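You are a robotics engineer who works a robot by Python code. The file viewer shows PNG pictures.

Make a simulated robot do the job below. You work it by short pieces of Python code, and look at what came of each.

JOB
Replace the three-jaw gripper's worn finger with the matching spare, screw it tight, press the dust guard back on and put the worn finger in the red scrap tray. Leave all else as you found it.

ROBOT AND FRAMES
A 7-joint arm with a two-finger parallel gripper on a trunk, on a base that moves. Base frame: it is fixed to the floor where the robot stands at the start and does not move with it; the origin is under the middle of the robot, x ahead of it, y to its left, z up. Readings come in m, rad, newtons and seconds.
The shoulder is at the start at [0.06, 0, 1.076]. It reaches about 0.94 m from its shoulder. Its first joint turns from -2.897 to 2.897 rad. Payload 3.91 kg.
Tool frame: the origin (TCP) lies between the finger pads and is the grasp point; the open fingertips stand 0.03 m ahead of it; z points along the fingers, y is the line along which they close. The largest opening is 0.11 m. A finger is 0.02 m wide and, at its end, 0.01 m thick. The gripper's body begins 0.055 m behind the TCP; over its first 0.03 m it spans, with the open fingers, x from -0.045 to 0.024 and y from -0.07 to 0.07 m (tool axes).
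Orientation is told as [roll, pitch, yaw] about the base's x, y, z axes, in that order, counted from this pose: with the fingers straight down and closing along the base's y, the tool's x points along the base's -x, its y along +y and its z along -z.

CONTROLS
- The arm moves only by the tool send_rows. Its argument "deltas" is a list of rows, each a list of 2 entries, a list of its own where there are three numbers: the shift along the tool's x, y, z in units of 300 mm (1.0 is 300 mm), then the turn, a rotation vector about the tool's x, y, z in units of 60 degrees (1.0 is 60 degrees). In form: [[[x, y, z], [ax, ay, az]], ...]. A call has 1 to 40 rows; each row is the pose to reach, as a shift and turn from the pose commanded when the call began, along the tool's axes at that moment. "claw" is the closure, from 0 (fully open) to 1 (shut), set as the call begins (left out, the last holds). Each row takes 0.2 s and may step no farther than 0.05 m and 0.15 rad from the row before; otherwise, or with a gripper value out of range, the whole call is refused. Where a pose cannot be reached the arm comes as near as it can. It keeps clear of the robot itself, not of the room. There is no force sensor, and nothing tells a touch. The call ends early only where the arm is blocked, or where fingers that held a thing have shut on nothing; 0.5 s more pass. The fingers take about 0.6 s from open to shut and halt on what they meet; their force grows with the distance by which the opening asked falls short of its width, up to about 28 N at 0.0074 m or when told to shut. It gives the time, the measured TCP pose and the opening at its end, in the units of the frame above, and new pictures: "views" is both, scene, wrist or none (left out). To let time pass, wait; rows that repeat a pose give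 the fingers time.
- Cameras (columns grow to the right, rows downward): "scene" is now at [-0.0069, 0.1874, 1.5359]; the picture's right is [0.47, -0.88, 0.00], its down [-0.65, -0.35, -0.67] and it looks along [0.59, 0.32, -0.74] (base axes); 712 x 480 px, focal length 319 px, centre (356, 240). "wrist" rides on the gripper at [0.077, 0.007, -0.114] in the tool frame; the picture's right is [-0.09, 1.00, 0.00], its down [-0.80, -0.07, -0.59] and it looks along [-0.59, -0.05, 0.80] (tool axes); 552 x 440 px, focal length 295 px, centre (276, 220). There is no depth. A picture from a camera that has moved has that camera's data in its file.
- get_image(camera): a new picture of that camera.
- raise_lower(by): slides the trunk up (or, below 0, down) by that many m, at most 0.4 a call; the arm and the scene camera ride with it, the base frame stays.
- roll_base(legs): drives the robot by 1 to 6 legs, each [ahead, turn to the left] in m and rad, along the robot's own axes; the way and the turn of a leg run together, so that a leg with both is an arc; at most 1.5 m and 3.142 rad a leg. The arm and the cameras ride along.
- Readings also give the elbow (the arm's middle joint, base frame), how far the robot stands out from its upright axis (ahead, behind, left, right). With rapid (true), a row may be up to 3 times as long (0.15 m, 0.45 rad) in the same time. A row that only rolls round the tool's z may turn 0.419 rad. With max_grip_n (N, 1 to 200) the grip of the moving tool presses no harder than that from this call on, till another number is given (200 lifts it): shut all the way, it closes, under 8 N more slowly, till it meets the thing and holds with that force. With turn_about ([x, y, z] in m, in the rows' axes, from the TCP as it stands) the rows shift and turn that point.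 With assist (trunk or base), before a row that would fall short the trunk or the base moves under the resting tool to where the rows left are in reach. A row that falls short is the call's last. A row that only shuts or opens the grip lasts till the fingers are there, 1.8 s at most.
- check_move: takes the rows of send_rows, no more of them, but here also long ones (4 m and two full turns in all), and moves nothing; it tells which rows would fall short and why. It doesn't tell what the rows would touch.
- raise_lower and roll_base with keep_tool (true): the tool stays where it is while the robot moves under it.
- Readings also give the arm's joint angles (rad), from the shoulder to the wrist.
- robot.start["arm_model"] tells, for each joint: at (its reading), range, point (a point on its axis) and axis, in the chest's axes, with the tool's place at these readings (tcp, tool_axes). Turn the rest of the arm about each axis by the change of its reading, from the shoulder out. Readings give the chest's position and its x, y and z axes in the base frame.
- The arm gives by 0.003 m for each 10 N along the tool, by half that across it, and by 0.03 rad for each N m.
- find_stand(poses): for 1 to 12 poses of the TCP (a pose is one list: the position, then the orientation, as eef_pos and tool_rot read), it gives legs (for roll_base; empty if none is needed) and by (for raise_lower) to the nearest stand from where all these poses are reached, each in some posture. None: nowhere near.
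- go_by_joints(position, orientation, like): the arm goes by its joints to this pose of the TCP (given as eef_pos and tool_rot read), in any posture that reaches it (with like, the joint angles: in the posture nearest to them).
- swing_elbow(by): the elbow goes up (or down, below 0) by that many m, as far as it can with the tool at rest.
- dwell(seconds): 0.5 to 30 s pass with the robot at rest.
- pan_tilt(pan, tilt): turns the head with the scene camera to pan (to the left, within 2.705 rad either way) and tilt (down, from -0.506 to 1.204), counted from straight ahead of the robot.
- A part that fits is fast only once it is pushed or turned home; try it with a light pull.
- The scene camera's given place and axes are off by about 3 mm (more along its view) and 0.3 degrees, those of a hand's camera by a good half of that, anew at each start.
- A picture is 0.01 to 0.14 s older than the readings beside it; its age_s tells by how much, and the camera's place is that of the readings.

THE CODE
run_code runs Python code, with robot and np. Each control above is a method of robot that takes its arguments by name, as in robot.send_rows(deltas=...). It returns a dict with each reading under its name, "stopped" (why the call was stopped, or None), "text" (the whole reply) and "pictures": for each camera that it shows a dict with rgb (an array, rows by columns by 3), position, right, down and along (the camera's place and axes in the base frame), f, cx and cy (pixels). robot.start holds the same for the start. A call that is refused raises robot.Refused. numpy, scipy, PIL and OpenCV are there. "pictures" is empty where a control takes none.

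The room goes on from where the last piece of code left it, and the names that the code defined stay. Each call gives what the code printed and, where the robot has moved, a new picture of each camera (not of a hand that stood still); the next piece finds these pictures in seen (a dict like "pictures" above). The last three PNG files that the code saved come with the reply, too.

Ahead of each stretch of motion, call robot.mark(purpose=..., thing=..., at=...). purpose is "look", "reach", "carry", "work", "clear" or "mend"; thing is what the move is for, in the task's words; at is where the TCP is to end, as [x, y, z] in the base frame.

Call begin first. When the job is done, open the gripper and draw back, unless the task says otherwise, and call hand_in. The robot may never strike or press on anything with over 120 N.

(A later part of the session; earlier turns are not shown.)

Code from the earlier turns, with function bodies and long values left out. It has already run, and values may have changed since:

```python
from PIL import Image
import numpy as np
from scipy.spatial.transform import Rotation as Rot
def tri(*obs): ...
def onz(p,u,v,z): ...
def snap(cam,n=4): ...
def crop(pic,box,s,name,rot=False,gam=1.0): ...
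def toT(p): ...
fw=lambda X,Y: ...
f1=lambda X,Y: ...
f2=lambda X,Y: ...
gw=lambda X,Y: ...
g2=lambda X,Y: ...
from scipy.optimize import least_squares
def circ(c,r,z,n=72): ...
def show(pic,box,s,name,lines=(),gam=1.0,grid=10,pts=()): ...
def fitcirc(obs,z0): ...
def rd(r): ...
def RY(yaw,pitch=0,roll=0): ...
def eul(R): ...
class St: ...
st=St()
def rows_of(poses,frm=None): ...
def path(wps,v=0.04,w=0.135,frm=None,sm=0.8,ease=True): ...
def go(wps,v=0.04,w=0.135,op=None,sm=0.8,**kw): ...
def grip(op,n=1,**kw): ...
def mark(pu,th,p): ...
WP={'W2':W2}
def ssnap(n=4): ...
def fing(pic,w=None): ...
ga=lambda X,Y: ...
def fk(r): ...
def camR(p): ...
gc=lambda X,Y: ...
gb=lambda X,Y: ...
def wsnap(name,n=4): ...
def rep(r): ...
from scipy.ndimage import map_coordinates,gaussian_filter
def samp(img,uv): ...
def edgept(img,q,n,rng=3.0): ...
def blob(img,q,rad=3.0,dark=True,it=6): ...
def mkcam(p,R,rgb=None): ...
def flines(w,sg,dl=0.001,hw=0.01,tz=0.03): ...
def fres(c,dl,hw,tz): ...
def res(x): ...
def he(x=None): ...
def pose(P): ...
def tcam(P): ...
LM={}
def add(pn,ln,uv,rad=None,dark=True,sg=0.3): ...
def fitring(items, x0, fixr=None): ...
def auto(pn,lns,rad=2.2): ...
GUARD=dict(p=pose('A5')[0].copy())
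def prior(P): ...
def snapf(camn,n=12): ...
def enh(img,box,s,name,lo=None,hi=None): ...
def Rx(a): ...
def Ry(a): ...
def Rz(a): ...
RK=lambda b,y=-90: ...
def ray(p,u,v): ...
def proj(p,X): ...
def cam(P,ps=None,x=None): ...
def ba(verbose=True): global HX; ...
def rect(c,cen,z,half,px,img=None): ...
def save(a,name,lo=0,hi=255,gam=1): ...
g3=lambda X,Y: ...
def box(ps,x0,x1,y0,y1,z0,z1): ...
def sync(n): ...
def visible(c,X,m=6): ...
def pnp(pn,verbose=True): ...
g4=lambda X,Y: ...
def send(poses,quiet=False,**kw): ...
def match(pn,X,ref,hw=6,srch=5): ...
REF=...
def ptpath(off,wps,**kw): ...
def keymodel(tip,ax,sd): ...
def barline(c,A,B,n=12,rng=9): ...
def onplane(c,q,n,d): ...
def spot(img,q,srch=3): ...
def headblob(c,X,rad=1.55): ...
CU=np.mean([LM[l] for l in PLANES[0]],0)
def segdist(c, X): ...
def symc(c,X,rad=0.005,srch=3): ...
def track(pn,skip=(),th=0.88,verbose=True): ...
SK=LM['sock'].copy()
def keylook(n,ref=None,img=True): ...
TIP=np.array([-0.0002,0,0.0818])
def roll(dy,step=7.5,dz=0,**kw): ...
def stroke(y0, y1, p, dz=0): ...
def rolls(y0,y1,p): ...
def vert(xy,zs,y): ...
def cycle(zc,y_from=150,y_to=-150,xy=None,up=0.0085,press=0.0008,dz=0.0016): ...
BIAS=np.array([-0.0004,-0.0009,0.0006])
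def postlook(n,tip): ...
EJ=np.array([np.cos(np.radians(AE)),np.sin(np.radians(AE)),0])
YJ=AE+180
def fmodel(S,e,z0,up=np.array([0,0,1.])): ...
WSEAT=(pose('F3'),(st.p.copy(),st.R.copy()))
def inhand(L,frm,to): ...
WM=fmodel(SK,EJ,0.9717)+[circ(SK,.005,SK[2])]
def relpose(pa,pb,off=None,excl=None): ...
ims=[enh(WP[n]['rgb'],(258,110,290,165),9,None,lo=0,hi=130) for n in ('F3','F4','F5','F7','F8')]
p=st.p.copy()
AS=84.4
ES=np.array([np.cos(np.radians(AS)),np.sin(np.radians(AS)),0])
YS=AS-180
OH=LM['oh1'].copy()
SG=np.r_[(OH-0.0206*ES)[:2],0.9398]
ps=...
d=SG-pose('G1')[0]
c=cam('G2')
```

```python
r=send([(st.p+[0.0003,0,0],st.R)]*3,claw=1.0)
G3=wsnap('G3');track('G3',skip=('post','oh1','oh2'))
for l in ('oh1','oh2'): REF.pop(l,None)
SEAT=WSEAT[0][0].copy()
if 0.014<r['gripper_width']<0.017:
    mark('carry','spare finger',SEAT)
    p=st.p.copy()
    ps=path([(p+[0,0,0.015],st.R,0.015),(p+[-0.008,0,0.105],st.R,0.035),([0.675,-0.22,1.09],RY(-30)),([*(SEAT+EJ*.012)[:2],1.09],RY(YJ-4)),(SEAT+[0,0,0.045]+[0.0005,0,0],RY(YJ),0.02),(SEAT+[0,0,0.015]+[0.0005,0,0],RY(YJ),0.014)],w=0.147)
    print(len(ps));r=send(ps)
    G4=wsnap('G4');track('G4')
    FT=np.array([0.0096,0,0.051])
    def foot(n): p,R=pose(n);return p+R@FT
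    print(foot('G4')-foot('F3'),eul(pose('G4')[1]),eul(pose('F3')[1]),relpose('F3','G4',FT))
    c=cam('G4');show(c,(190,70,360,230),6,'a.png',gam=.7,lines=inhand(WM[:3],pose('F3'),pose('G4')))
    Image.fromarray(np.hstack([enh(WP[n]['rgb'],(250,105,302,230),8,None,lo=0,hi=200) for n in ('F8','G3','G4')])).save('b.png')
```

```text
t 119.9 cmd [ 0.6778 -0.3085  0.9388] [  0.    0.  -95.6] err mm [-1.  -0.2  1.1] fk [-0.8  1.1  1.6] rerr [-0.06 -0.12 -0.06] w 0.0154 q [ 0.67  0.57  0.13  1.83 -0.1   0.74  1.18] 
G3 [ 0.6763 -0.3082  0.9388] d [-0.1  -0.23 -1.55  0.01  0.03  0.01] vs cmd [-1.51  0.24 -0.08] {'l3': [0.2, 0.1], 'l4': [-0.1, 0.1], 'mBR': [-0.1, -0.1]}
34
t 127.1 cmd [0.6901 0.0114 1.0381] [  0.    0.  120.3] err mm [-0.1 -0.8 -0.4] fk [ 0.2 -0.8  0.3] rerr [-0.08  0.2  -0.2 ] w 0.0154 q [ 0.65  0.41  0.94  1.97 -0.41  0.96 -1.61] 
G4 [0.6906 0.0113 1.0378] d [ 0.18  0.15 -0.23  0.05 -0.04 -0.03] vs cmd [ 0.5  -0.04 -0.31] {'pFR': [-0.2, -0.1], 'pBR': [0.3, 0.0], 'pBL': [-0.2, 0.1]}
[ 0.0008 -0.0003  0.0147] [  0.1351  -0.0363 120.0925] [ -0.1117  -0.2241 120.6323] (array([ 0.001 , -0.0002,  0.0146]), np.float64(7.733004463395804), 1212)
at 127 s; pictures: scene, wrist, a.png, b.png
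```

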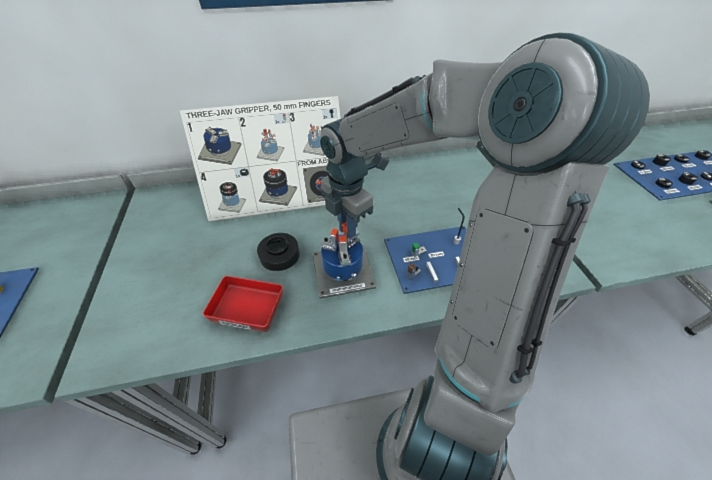

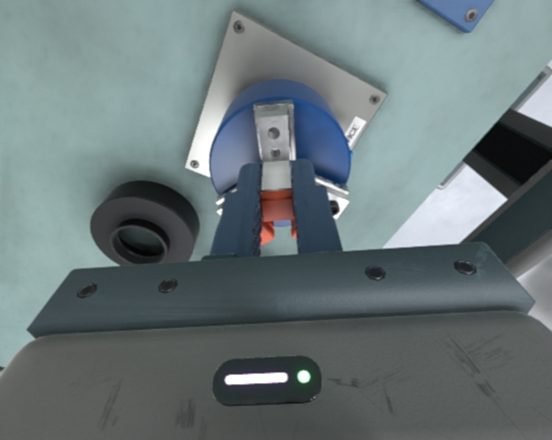

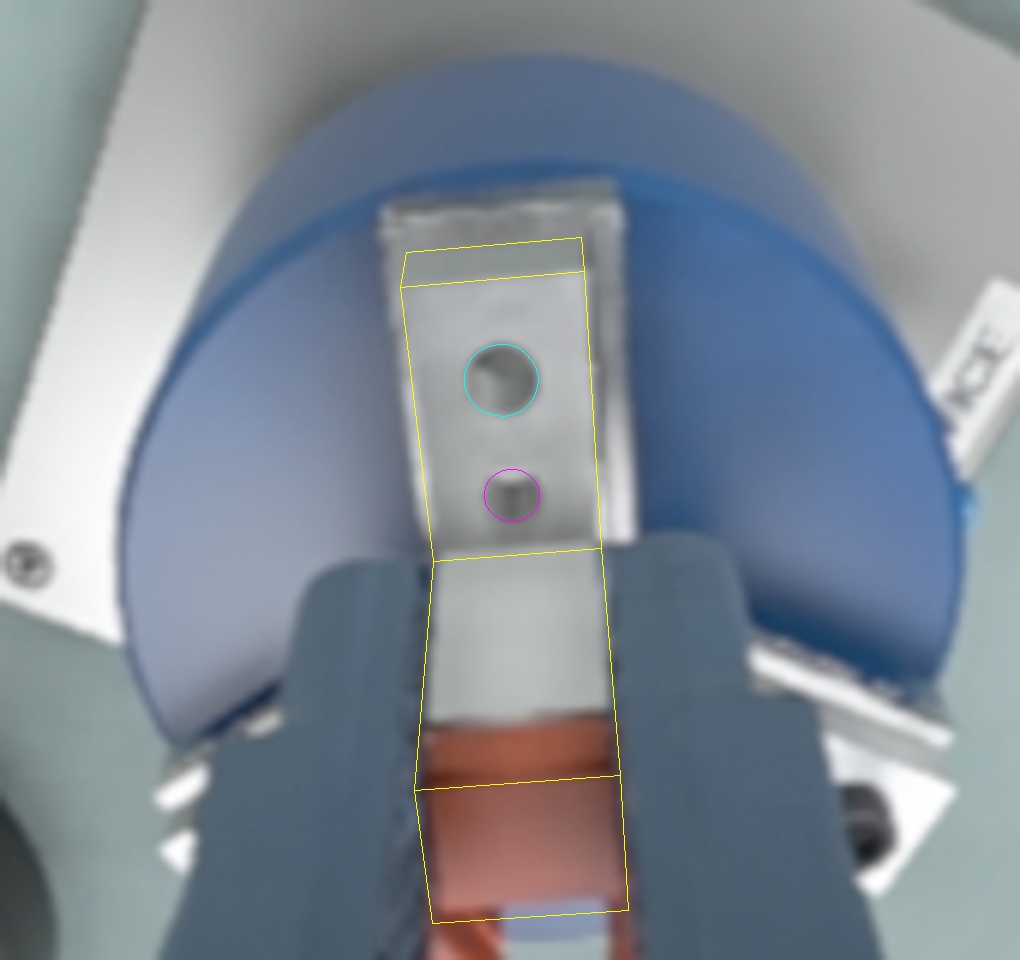

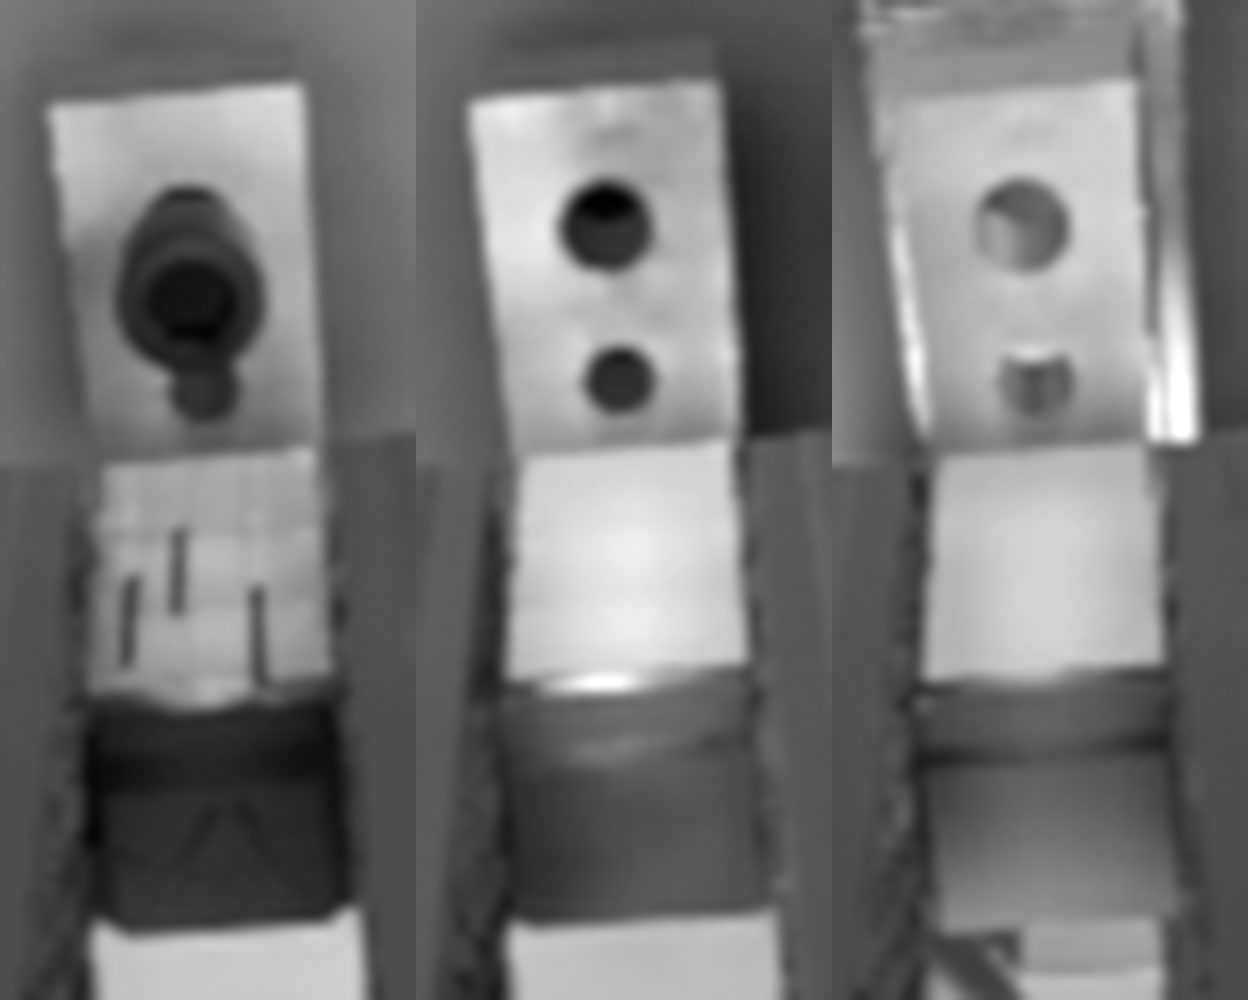

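```python
p=st.p+[-0.0010,0.0004,0];R_=RY(YJ+0.3)
r=send([(p-[0,0,z],R_) for z in (0.002,0.005,0.007,0.008)])
def footlook(n):
    wsnap(n);track(n);d=relpose('F3',n,FT)[0];print('foot',np.round((foot(n)-foot('F3'))*1e3,2),np.round(d*1e3,2),np.round(eul(pose(n)[1]),2))
    c=cam(n);show(c,(190,70,360,230),6,'a.png',gam=.7,lines=[circ(SK,.0033,.9817)]);return d
d=footlook('G5')
```

```text
t 128.2 cmd [0.6891 0.0118 1.0301] [  0.    0.  120.6] err mm [ 0.2 -0.5  2.7] fk [-0.3 -0.3  1.3] rerr [-0.05  0.13 -0.08] w 0.0154 q [ 0.65  0.42  0.94  1.98 -0.42  0.95 -1.61] 
G5 [0.689  0.0119 1.0305] d [-0.5  -0.21 -1.18  0.02 -0.   -0.01] vs cmd [-0.12  0.18  0.36] {'pFR': [-0.2, -0.2], 'pBR': [0.3, 0.0], 'pBL': [-0.0, 0.1]}
foot [-0.75  0.36  7.38] [-0.65  0.46  7.17] [  0.13  -0.09 120.55]
at 128 s; pictures: scene, wrist, a.png
```

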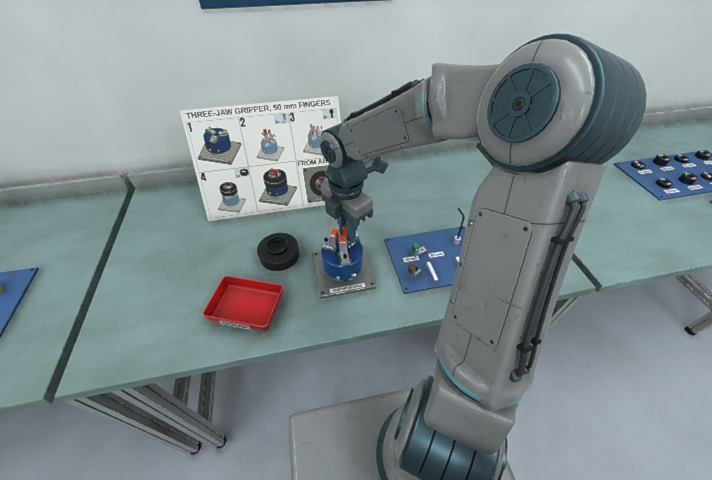

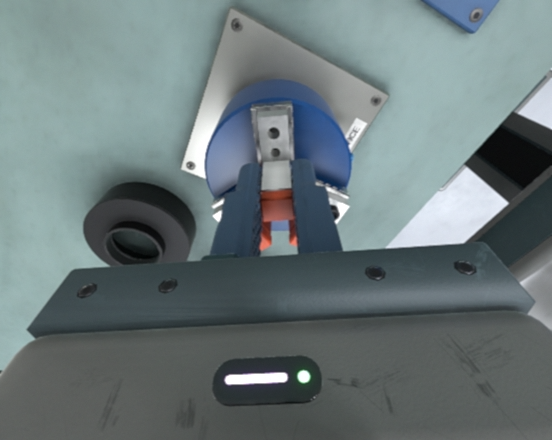

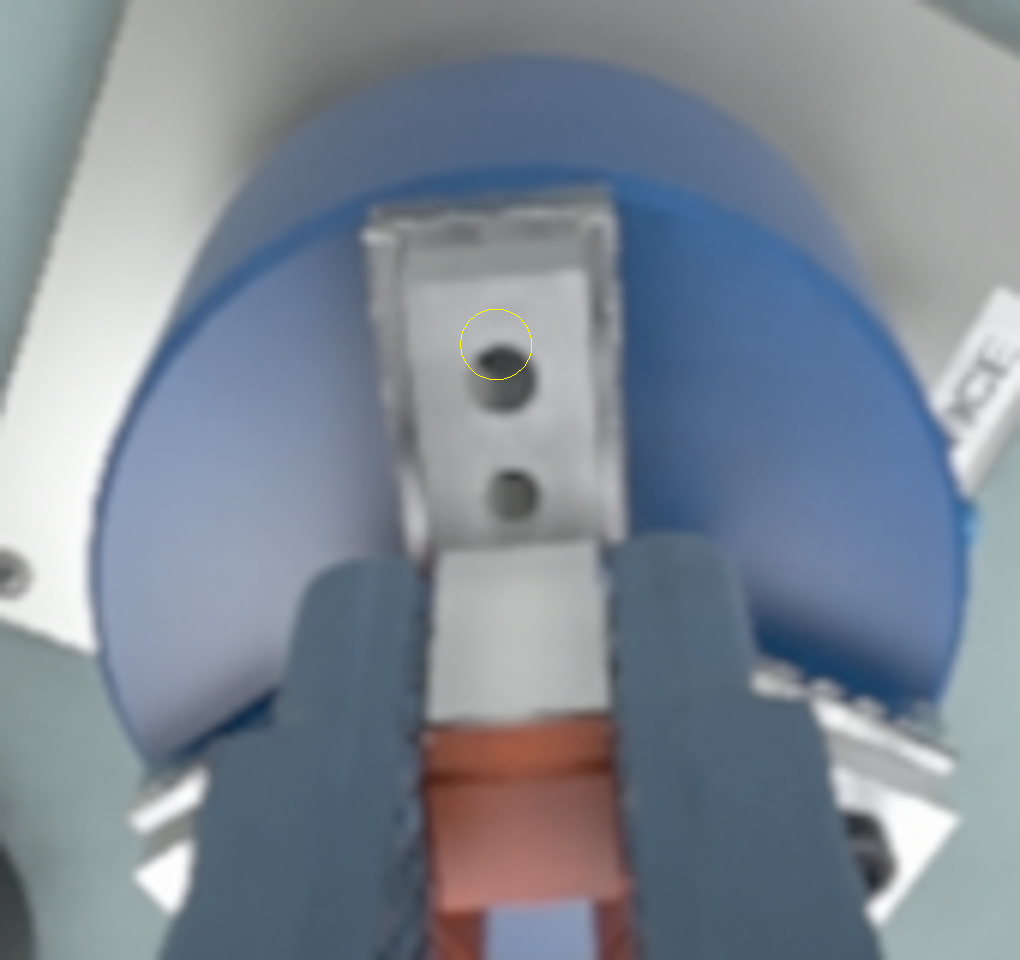

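```python
p=st.p+[0.0006,-0.0003,0]
r=send([(p-[0,0,z],R_) for z in (0.0,0.0015,0.0035,0.005)])
d=footlook('G6')
```

```text
t 129.3 cmd [0.6897 0.0115 1.0251] [  0.    0.  120.6] err mm [ 1.1 -1.3  2.6] fk [ 0.8 -1.4  2.4] rerr [-0.11 -0.   -0.13] w 0.0154 q [ 0.64  0.43  0.93  1.98 -0.43  0.94 -1.6 ] 
G6 [0.69   0.0112 1.0263] d [-0.44  0.52 -0.45  0.06 -0.   -0.01] vs cmd [ 0.32 -0.27  1.17] {'pFR': [-0.2, -0.1], 'pBR': [0.3, 0.0], 'pBL': [-0.1, 0.1]}
foot [ 0.28 -0.41  3.19] [ 0.34 -0.29  2.98] [  0.13  -0.07 120.49]
at 129 s; pictures: scene, wrist, a.png
```

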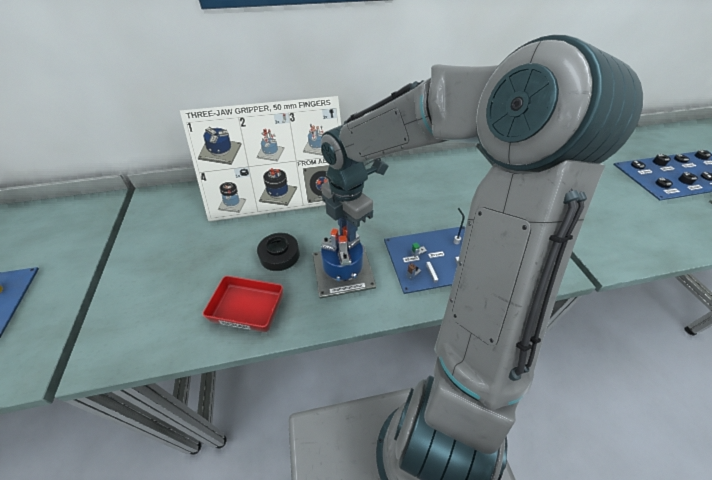

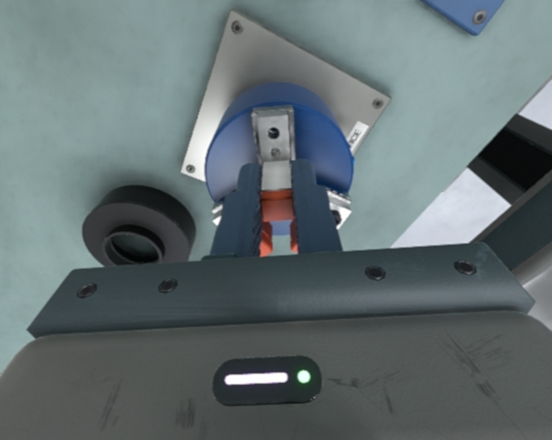

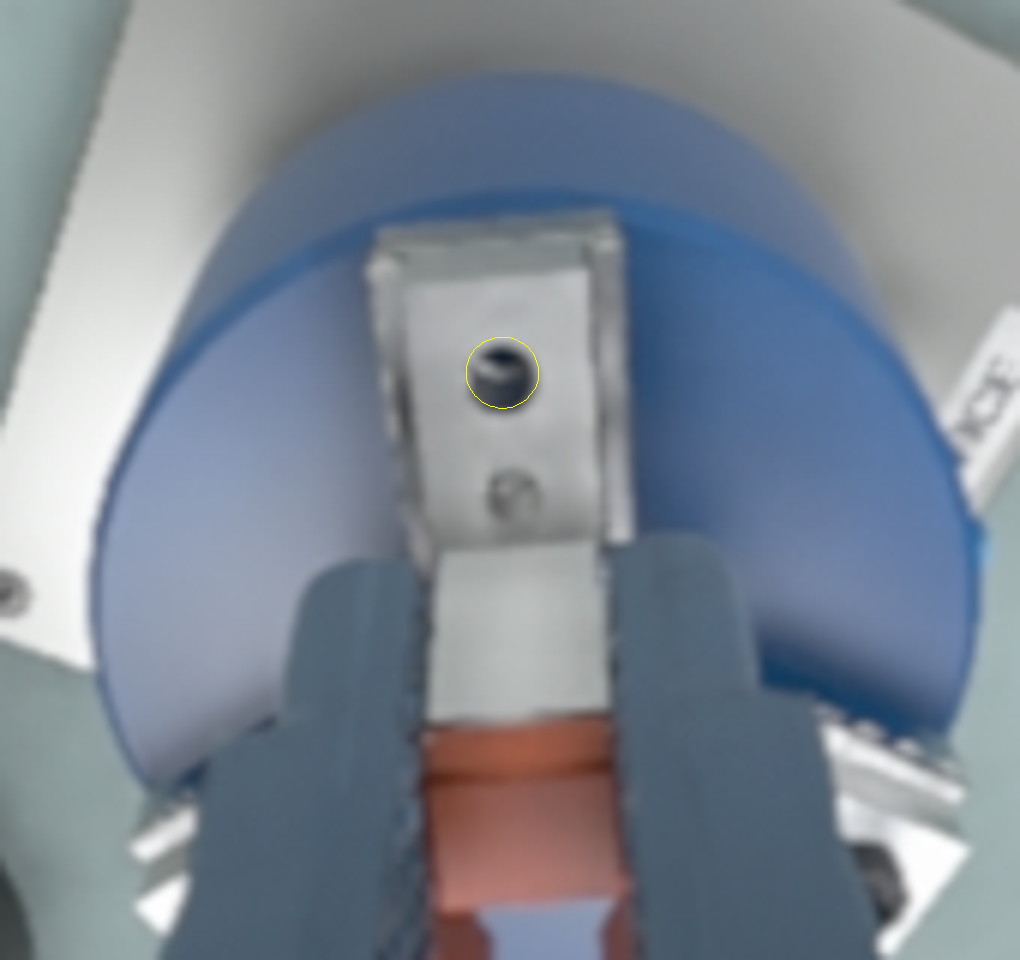

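```python
p=st.p+[0.0002,-0.0001,0]
mark('work','spare finger',p-[0,0,0.003])
r=send([(p-[0,0,z],R_) for z in (0.0015,0.003,0.0045,0.0055)])
d=footlook('G7')
Image.fromarray(np.hstack([enh(WP[n]['rgb'],(240,95,310,230),8,None,lo=0,hi=220) for n in ('F3','G7')])).save('b.png')
```

```text
t 130.3 cmd [0.6899 0.0114 1.0196] [  0.    0.  120.6] err mm [ 0.1 -1.2  5.6] fk [-0.1 -0.5  5.7] rerr [-0.13 -0.09 -0.01] w 0.0154 q [ 0.64  0.43  0.93  1.99 -0.44  0.93 -1.6 ] 
G7 [0.6896 0.0113 1.0243] d [ 0.    0.58 -0.37  0.06 -0.02 -0.04] vs cmd [-0.25 -0.11  4.66] {'pFR': [-0.2, -0.1], 'pBR': [0.3, 0.0], 'pBL': [-0.1, 0.1]}
foot [ 0.13 -0.37  1.21] [ 0.34 -0.26  1.17] [ -0.07   0.07 120.5 ]
at 130 s; pictures: scene, wrist, a.png, b.png
```

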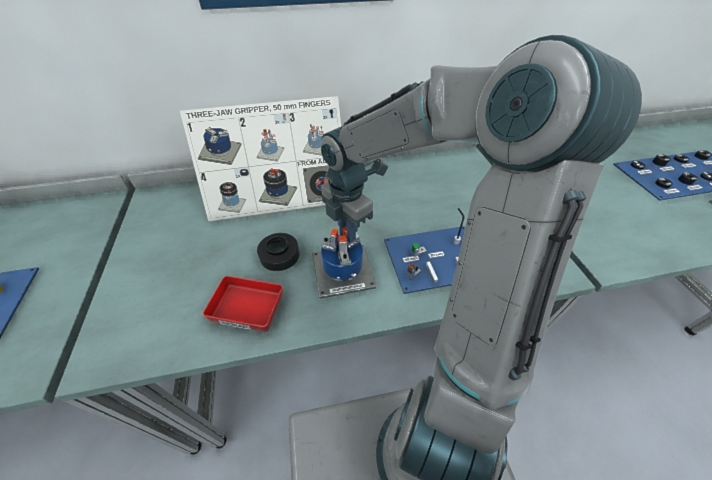

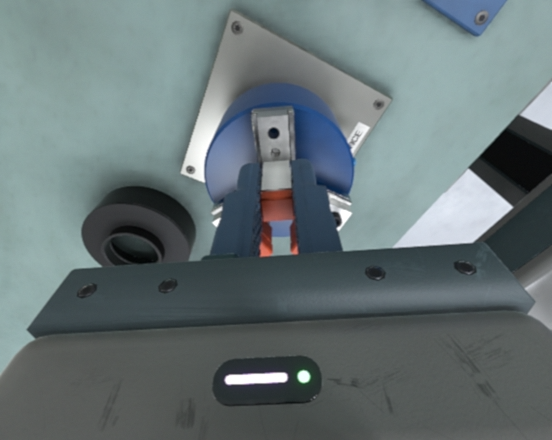

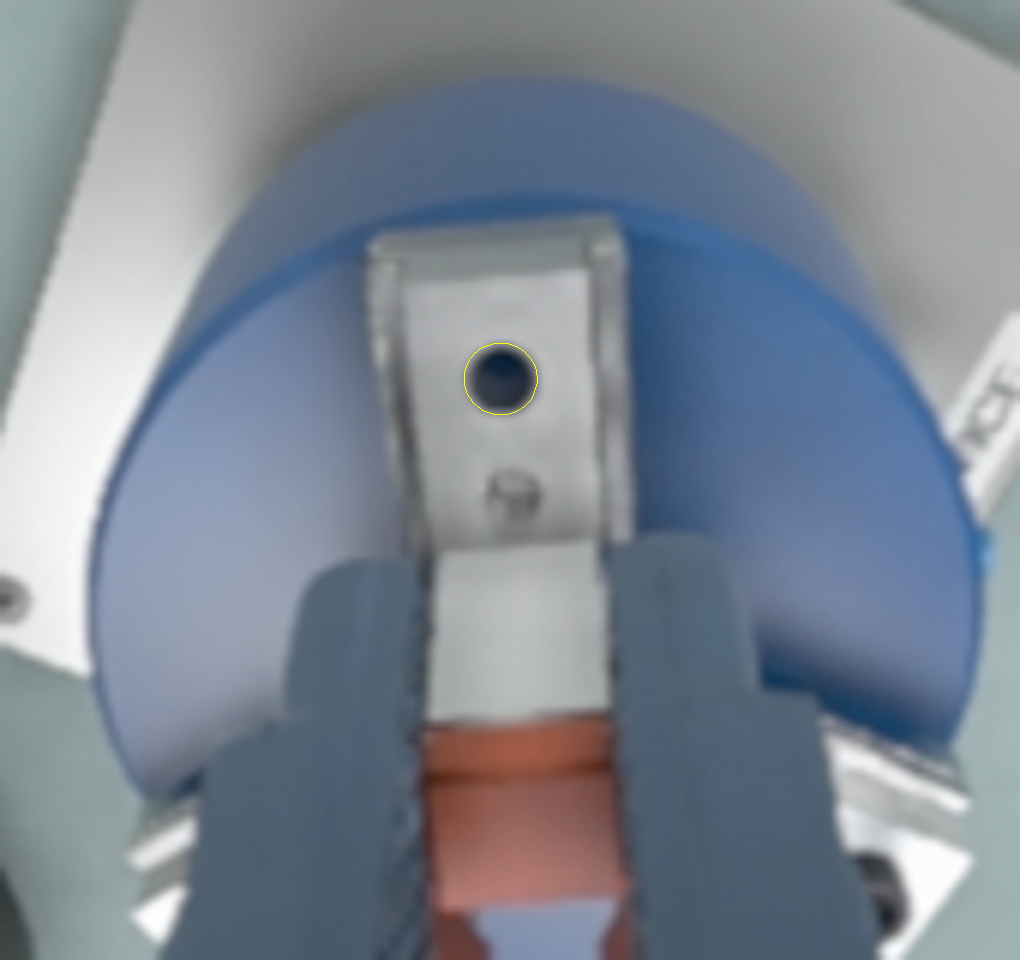

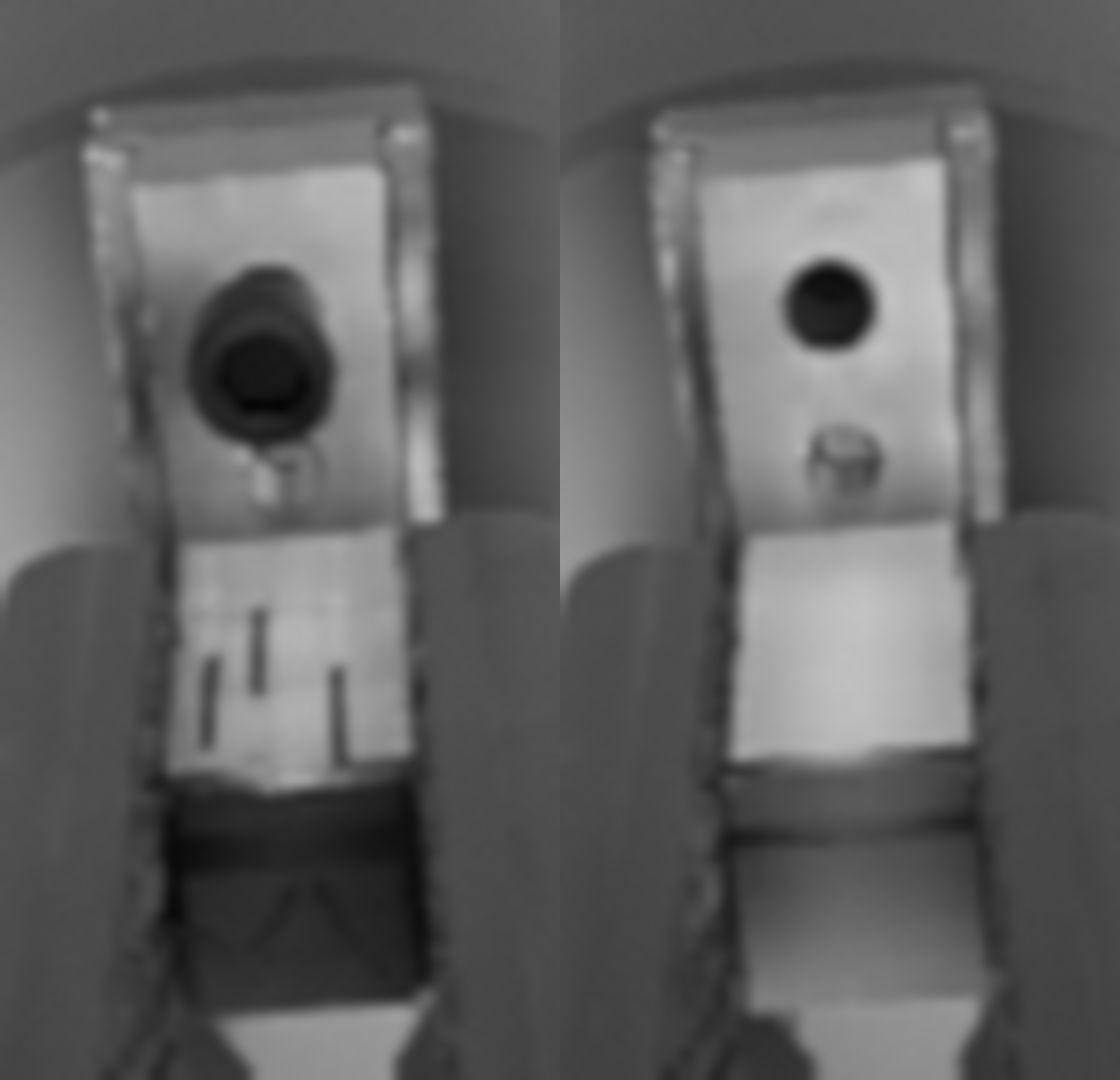

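```python
p=st.p.copy()
mark('clear','spare finger',p+[0,0,0.05])
r=send([(p+[0,0,0.003],st.R),(p+[0,0,0.0035],st.R)]+path([(p+[0,0,0.048],st.R)],v=0.022),claw=1-0.025/0.11)
G8=wsnap('G8');track('G8')
SW=inhand([[np.r_[SK[:2],0.9817]]],pose('F3'),pose('F8'))[0][0];print(SW)
SGR=np.r_[SW[:2],0.9335]
mark('reach','screw',SGR)
r=go([([0.668,-0.07,1.06],RY(YJ)),([*SGR[:2],1.0],RY(YJ)),(SGR+[0,0,0.016]-BIAS,RY(YJ),0.022)],op=0.02)
H1=wsnap('H1');track('H1');print(pose('H1')[0]-SGR)
c=cam('H1');show(c,(200,70,350,220),7,'a.png',gam=.7,lines=fmodel(SW,EJ,SW[2]-.01)+[circ(SW,.005,SW[2]+.012)])
c=cam('G8');show(c,(190,30,360,220),5,'b.png',gam=.7,lines=fmodel(SK,EJ,0.9717))
```

```text
t 132.0 cmd [0.6899 0.0114 1.0676] [  0.    0.  120.6] err mm [-1.8 -1.9  1.1] fk [-1.6 -1.2  1.6] rerr [-0.07  0.06 -0.02] w 0.0254 q [ 0.69  0.36  0.98  1.93 -0.35  1.03 -1.67] 
G8 [0.6885 0.0105 1.0686] d [ 0.24  0.2   0.05  0.04 -0.04 -0.02] vs cmd [-1.44 -0.88  1.02] {'pFR': [-0.1, -0.1], 'pBR': [0.2, -0.0], 'pBL': [-0.2, 0.2]}
[ 0.6309 -0.15    0.8984]
t 134.2 cmd [ 0.6313 -0.1491  0.9489] [  0.    0.  120.3] err mm [ 0.6 -0.7  1.4] fk [-0.5 -0.7  1.8] rerr [-0.01 -0.13 -0.14] w 0.0204 q [ 0.98  0.46  0.81  2.2  -0.53  0.68 -1.9 ] 
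H1 [ 0.6304 -0.1499  0.95  ] d [-1.52 -0.57  0.53  0.02  0.   -0.05] vs cmd [-0.93 -0.78  1.14] {'l1': [0.2, 0.4], 'l2': [0.0, -0.1], 'gh1': [-0.0, -0.0], 'pBR': [0.2, 0.4], 'mBL': [-0.1, -0.6]}
[-0.0005  0.0001  0.0165]
at 134 s; pictures: scene, wrist, a.png, b.png
```

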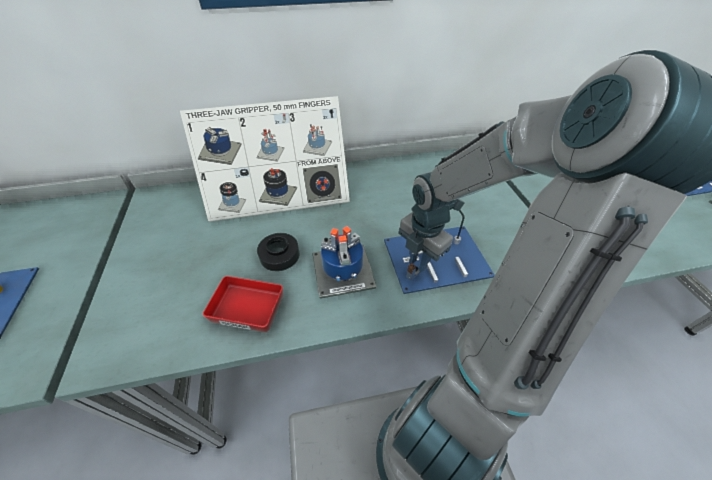

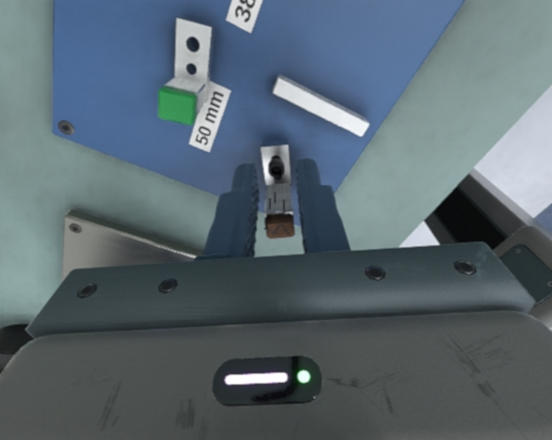

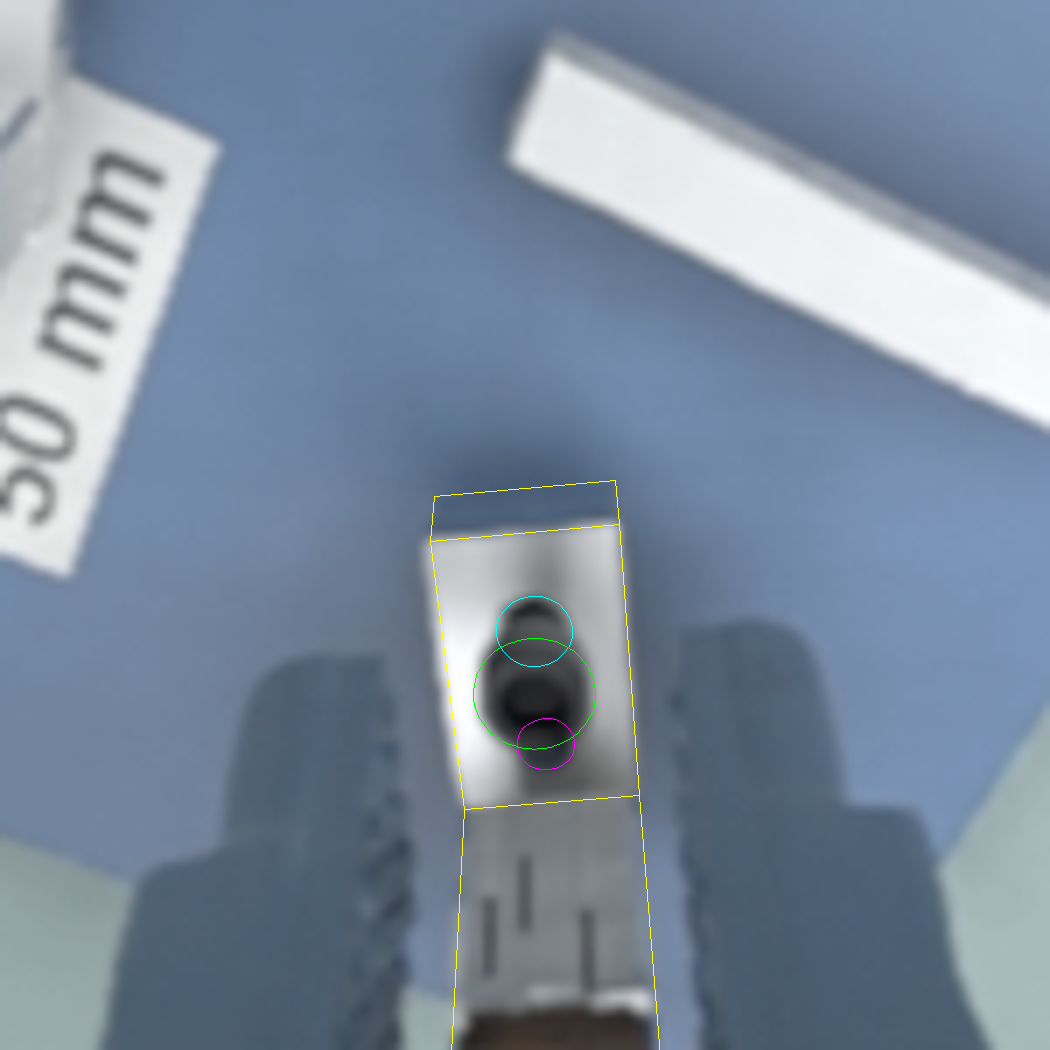

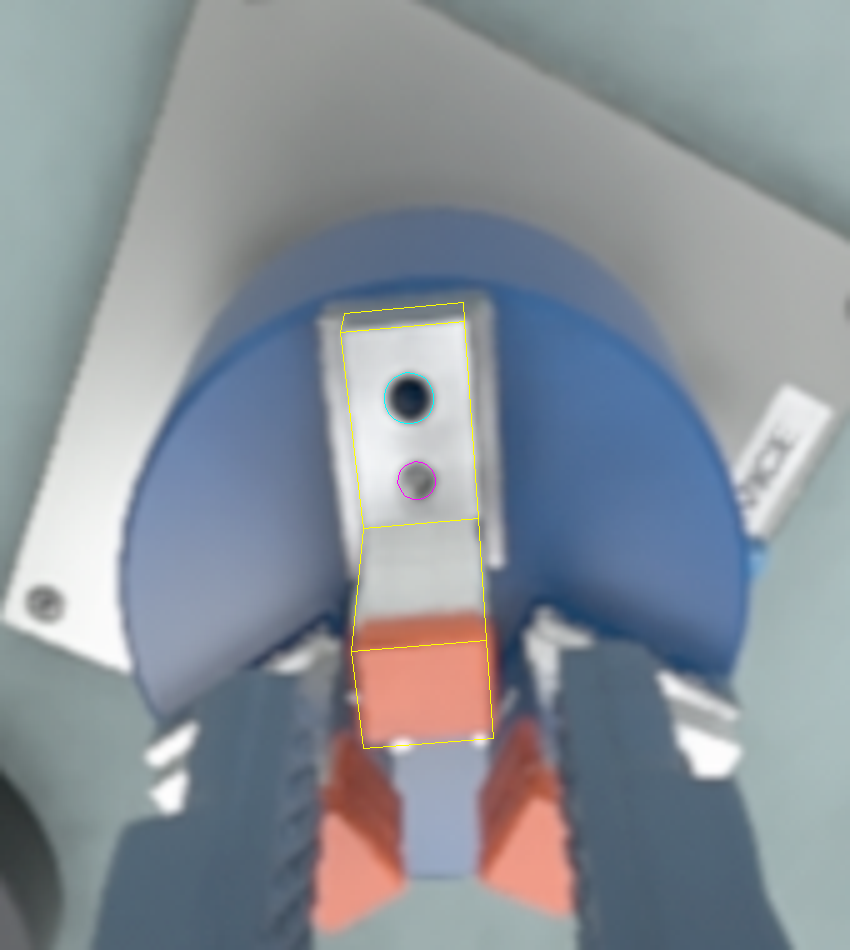

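```python
d=SGR-pose('H1')[0]
r=go([(st.p+d*[0.6,1,1],st.R)],v=0.008)
H2=wsnap('H2');track('H2');print(pose('H2')[0]-SGR)
r=send([(st.p,st.R)]*3,claw=1.0)
H3=wsnap('H3');track('H3');print(pose('H3')[0]-SGR)
for n,f in (('H2','a.png'),('H3','b.png')):
    c=cam(n);show(c,(230,130,330,230),9,f,gam=.7,lines=fmodel(SW,EJ,SW[2]-.01)+[circ(SW,.005,SW[2]+.012)])
```

```text
t 135.3 cmd [ 0.6316 -0.1492  0.9324] [  0.    0.  120.3] err mm [-0.4 -0.2  2.2] fk [-0.8 -0.9  1.9] rerr [-0.02  0.02 -0.26] w 0.0204 q [ 0.94  0.49  0.77  2.21 -0.57  0.65 -1.86] 
H2 [ 0.6308 -0.1495  0.9344] d [-0.21 -0.61  0.27 -0.01 -0.01 -0.03] vs cmd [-0.81 -0.27  2.07] {'l1': [0.0, 0.3], 'l2': [-0.0, -0.1], 'gh1': [0.1, 0.1], 'pBR': [0.3, 0.3], 'mBL': [-0.3, -0.6]}
[-0.0001  0.0005  0.0009]
t 136.3 cmd [ 0.6316 -0.1492  0.9324] [  0.    0.  120.3] err mm [ 0.6 -1.5  2.6] fk [-1.2 -2.   2. ] rerr [-0.02  0.01 -0.26] w 0.0087 q [ 0.94  0.49  0.77  2.21 -0.57  0.65 -1.86] 
H3 [ 0.6306 -0.1505  0.9344] d [-0.61 -0.8  -0.36 -0.02  0.04 -0.01] vs cmd [-1.04 -1.32  2.  ] {'l1': [0.1, 0.4], 'l2': [-0.1, -0.1], 'gh1': [-0.1, 0.0], 'pBR': [0.3, 0.3], 'mBL': [-0.1, -0.8]}
[-0.0003 -0.0005  0.0009]
at 136 s; pictures: scene, wrist, a.png, b.png
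```

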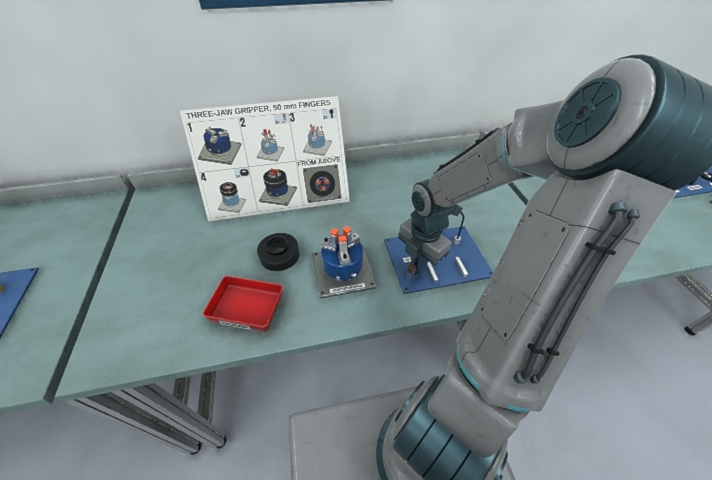

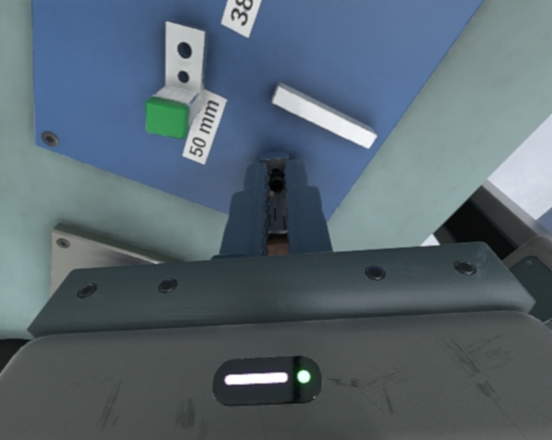

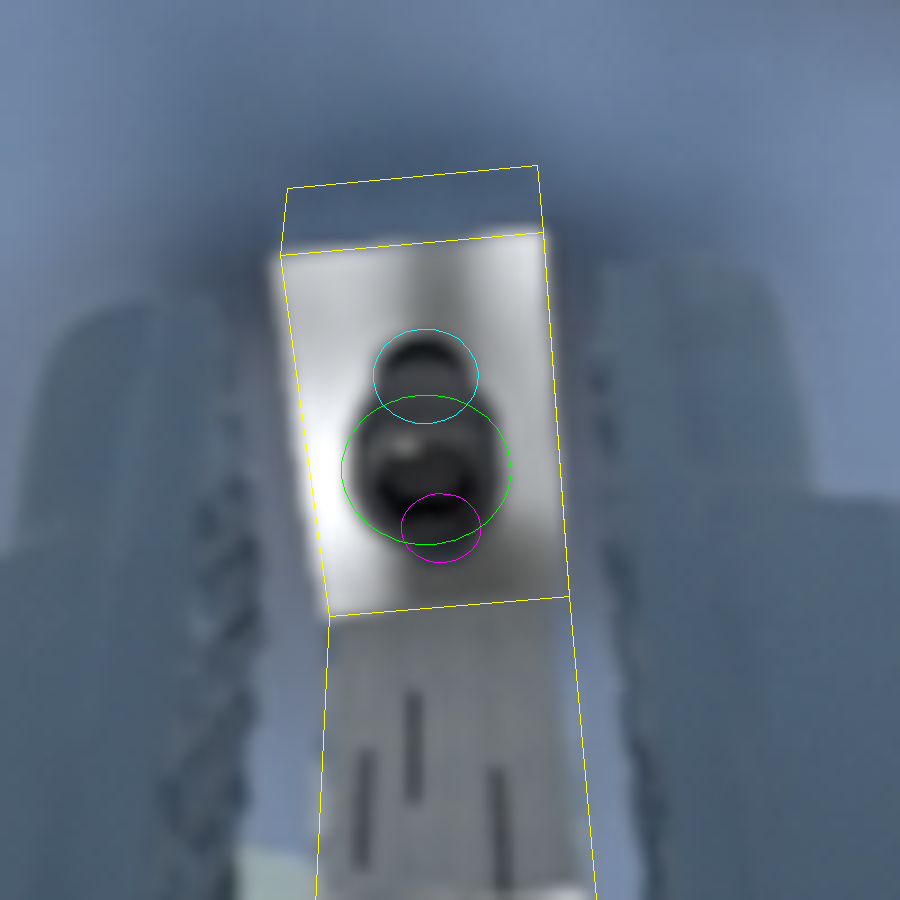

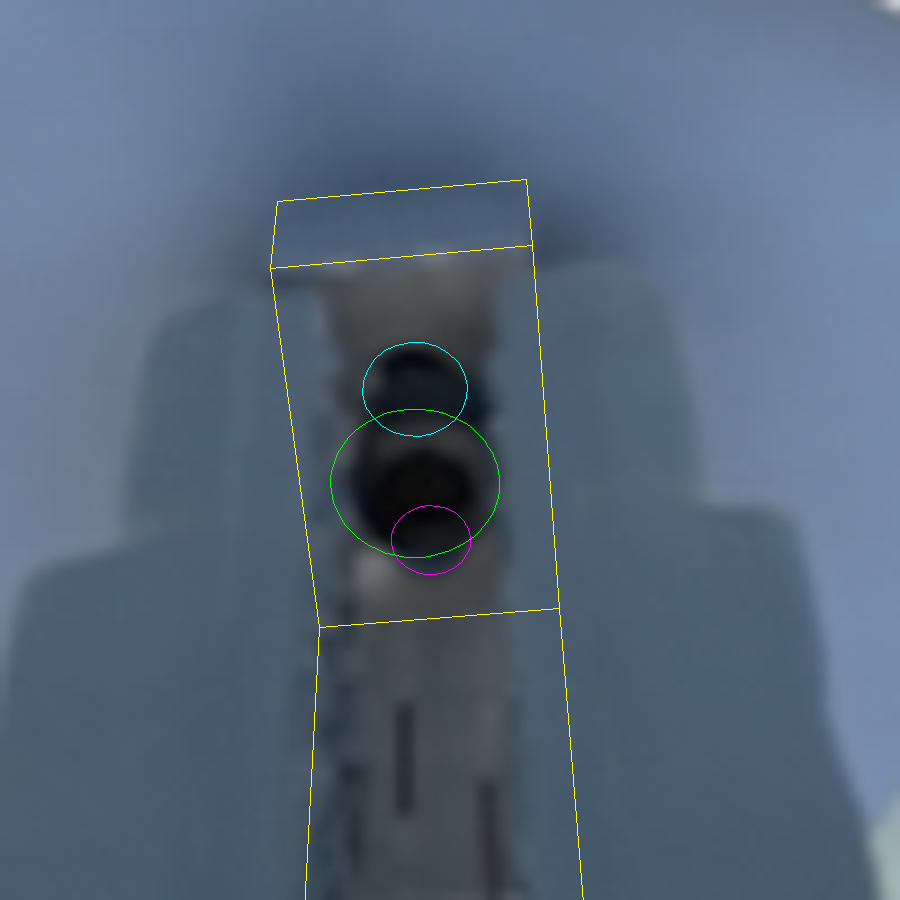

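```python
p=st.p.copy()
SIN=np.r_[SK[:2],0.9817+0.036-0.0008]
mark('carry','screw',SIN)
r=send([(p+[0,0.0003,z],st.R) for z in (0.002,0.005,0.009,0.014,0.02)])
H4=wsnap('H4');track('H4');print(pose('H4')[0]-SGR)
c=cam('H4');show(c,(230,120,330,220),9,'a.png',gam=.6,lines=fmodel(SW,EJ,SW[2]-.01))
show(c,(230,120,330,220),9,'b.png',gam=.6)
```

```text
t 137.8 cmd [ 0.6316 -0.1489  0.9524] [  0.    0.  120.3] err mm [ 0.7 -1.2  1. ] fk [-0.3 -0.9  1.8] rerr [-0.03 -0.08 -0.28] w 0.0087 q [ 0.98  0.45  0.82  2.2  -0.52  0.69 -1.9 ] 
H4 [ 0.6309 -0.1496  0.9534] d [-0.42 -0.77 -0.12 -0.    0.02 -0.02] vs cmd [-0.77 -0.67  1.09] {'l1': [-0.1, 0.2], 'l2': [0.0, -0.2], 'gh1': [0.1, 0.1], 'pBR': [0.1, 0.3], 'mBL': [-0.0, -0.5]}
[-0.0001  0.0004  0.0199]
at 138 s; pictures: scene, wrist, a.png, b.png
```

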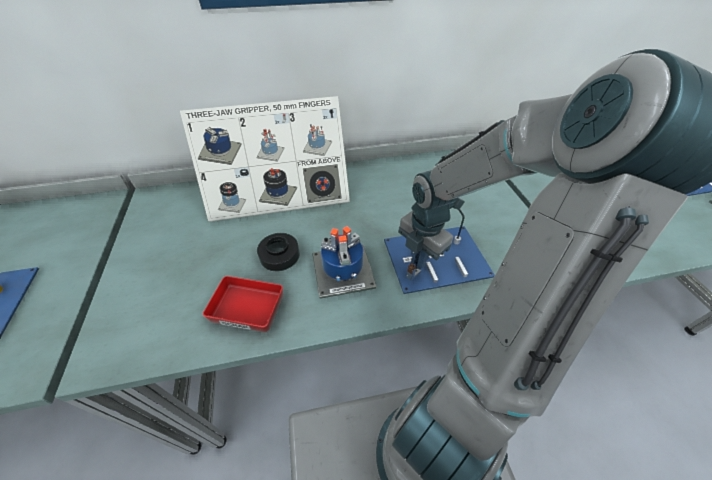

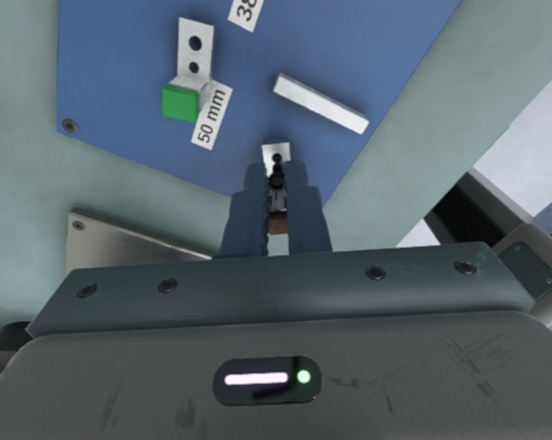

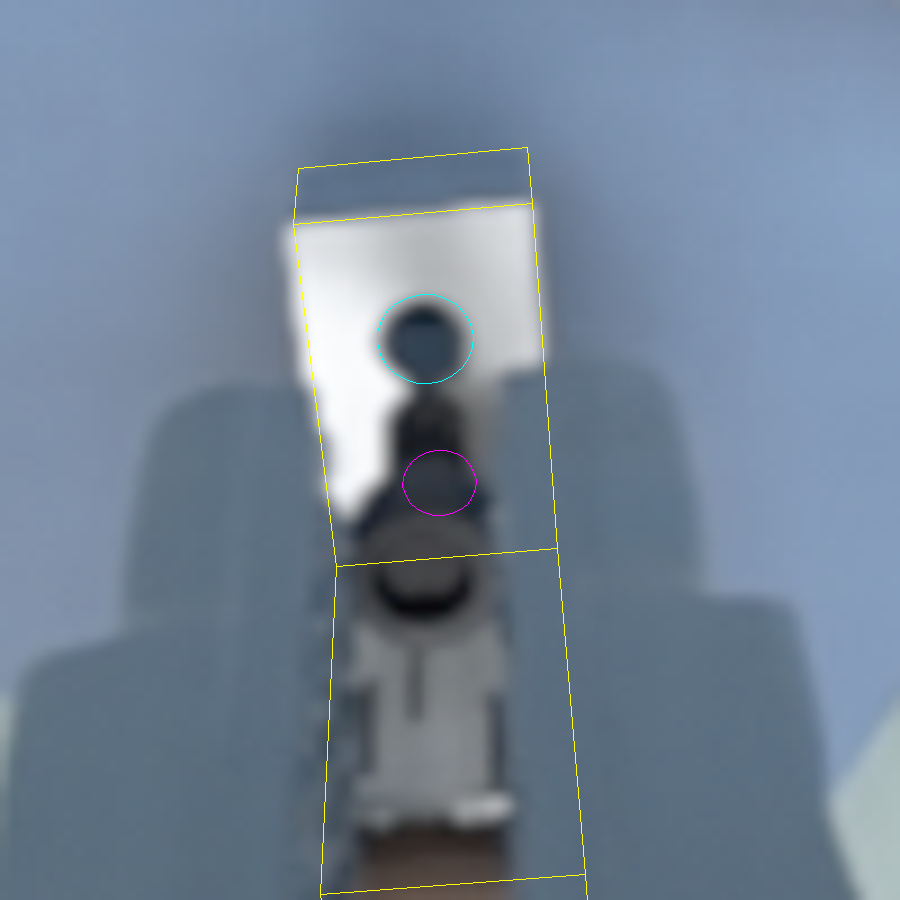

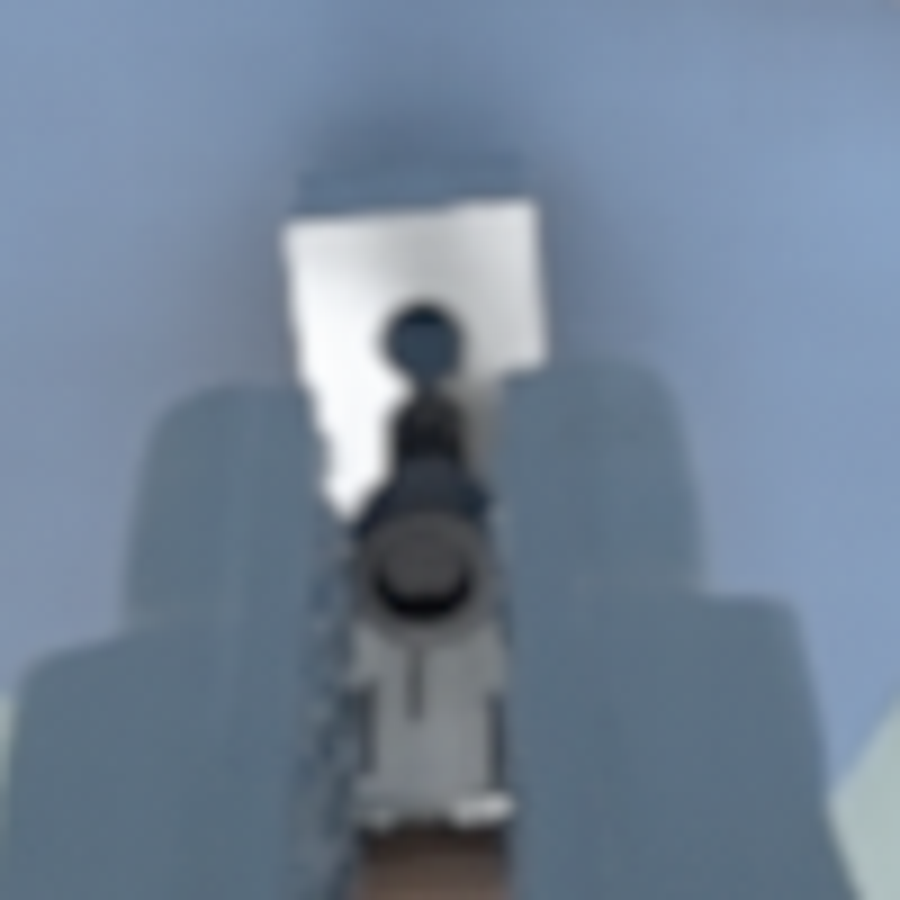

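```python
tc=tcam('H4')
print(onz(tc,230+426/9,120+392/9,0.0457),onz(tc,230+423/9,120+574/9,0.024),onz(tc,230+423/9,120+574/9,0.023))
p3,R3=pose('H3');print(R3.T@(SW-p3))
ST=np.array([0,0,0.046])
e=np.r_[SK[:2],0.9817+0.046+0.005]
r=go([(st.p+EJ*0.004+[0,0,0.04],st.R,0.03),([0.665,-0.10,1.05],st.R),(e+EJ*0.012+[0,0,0.025],st.R),(e+[0,0.0004,0.012],st.R,0.012),(e+[0,0.0004,0],st.R,0.008)])
def scrlook(n,img=True):
    wsnap(n);track(n);c=cam(n);tp=c['tcp'][0]+c['tcp'][1]@ST;d=tp-np.r_[SK[:2],0.9817];print('tip-hole',np.round(d*1e3,2))
    show(c,(230,120,330,220),9,'a.png',gam=.6,lines=[circ(SK,.003,.9817),circ(tp,.0025,tp[2]),circ(tp,.0025,.9817)]);return d
d=scrlook('H5')
```

```text
[0.001  0.0003 0.0457] [-0.0003 -0.0001  0.024 ] [ 0.0002 -0.      0.023 ]
[-0.0003 -0.0005  0.036 ]
t 140.3 cmd [ 0.7002 -0.0059  1.0327] [  0.    0.  120.3] err mm [ 0.8 -0.2  0.8] fk [ 0.3 -0.7  0.8] rerr [-0.07  0.06 -0.29] w 0.0087 q [ 0.66  0.44  0.91  1.95 -0.42  0.96 -1.65] 
H5 [ 0.701  -0.0054  1.0325] d [-0.14  0.19 -0.42  0.02  0.   -0.04] vs cmd [ 0.79  0.49 -0.23] {'pFR': [-0.2, 0.1], 'pBR': [0.1, -0.1], 'pBL': [0.0, 0.1]}
tip-hole [0.79 0.96 4.77]
at 140 s; pictures: scene, wrist, a.png
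```

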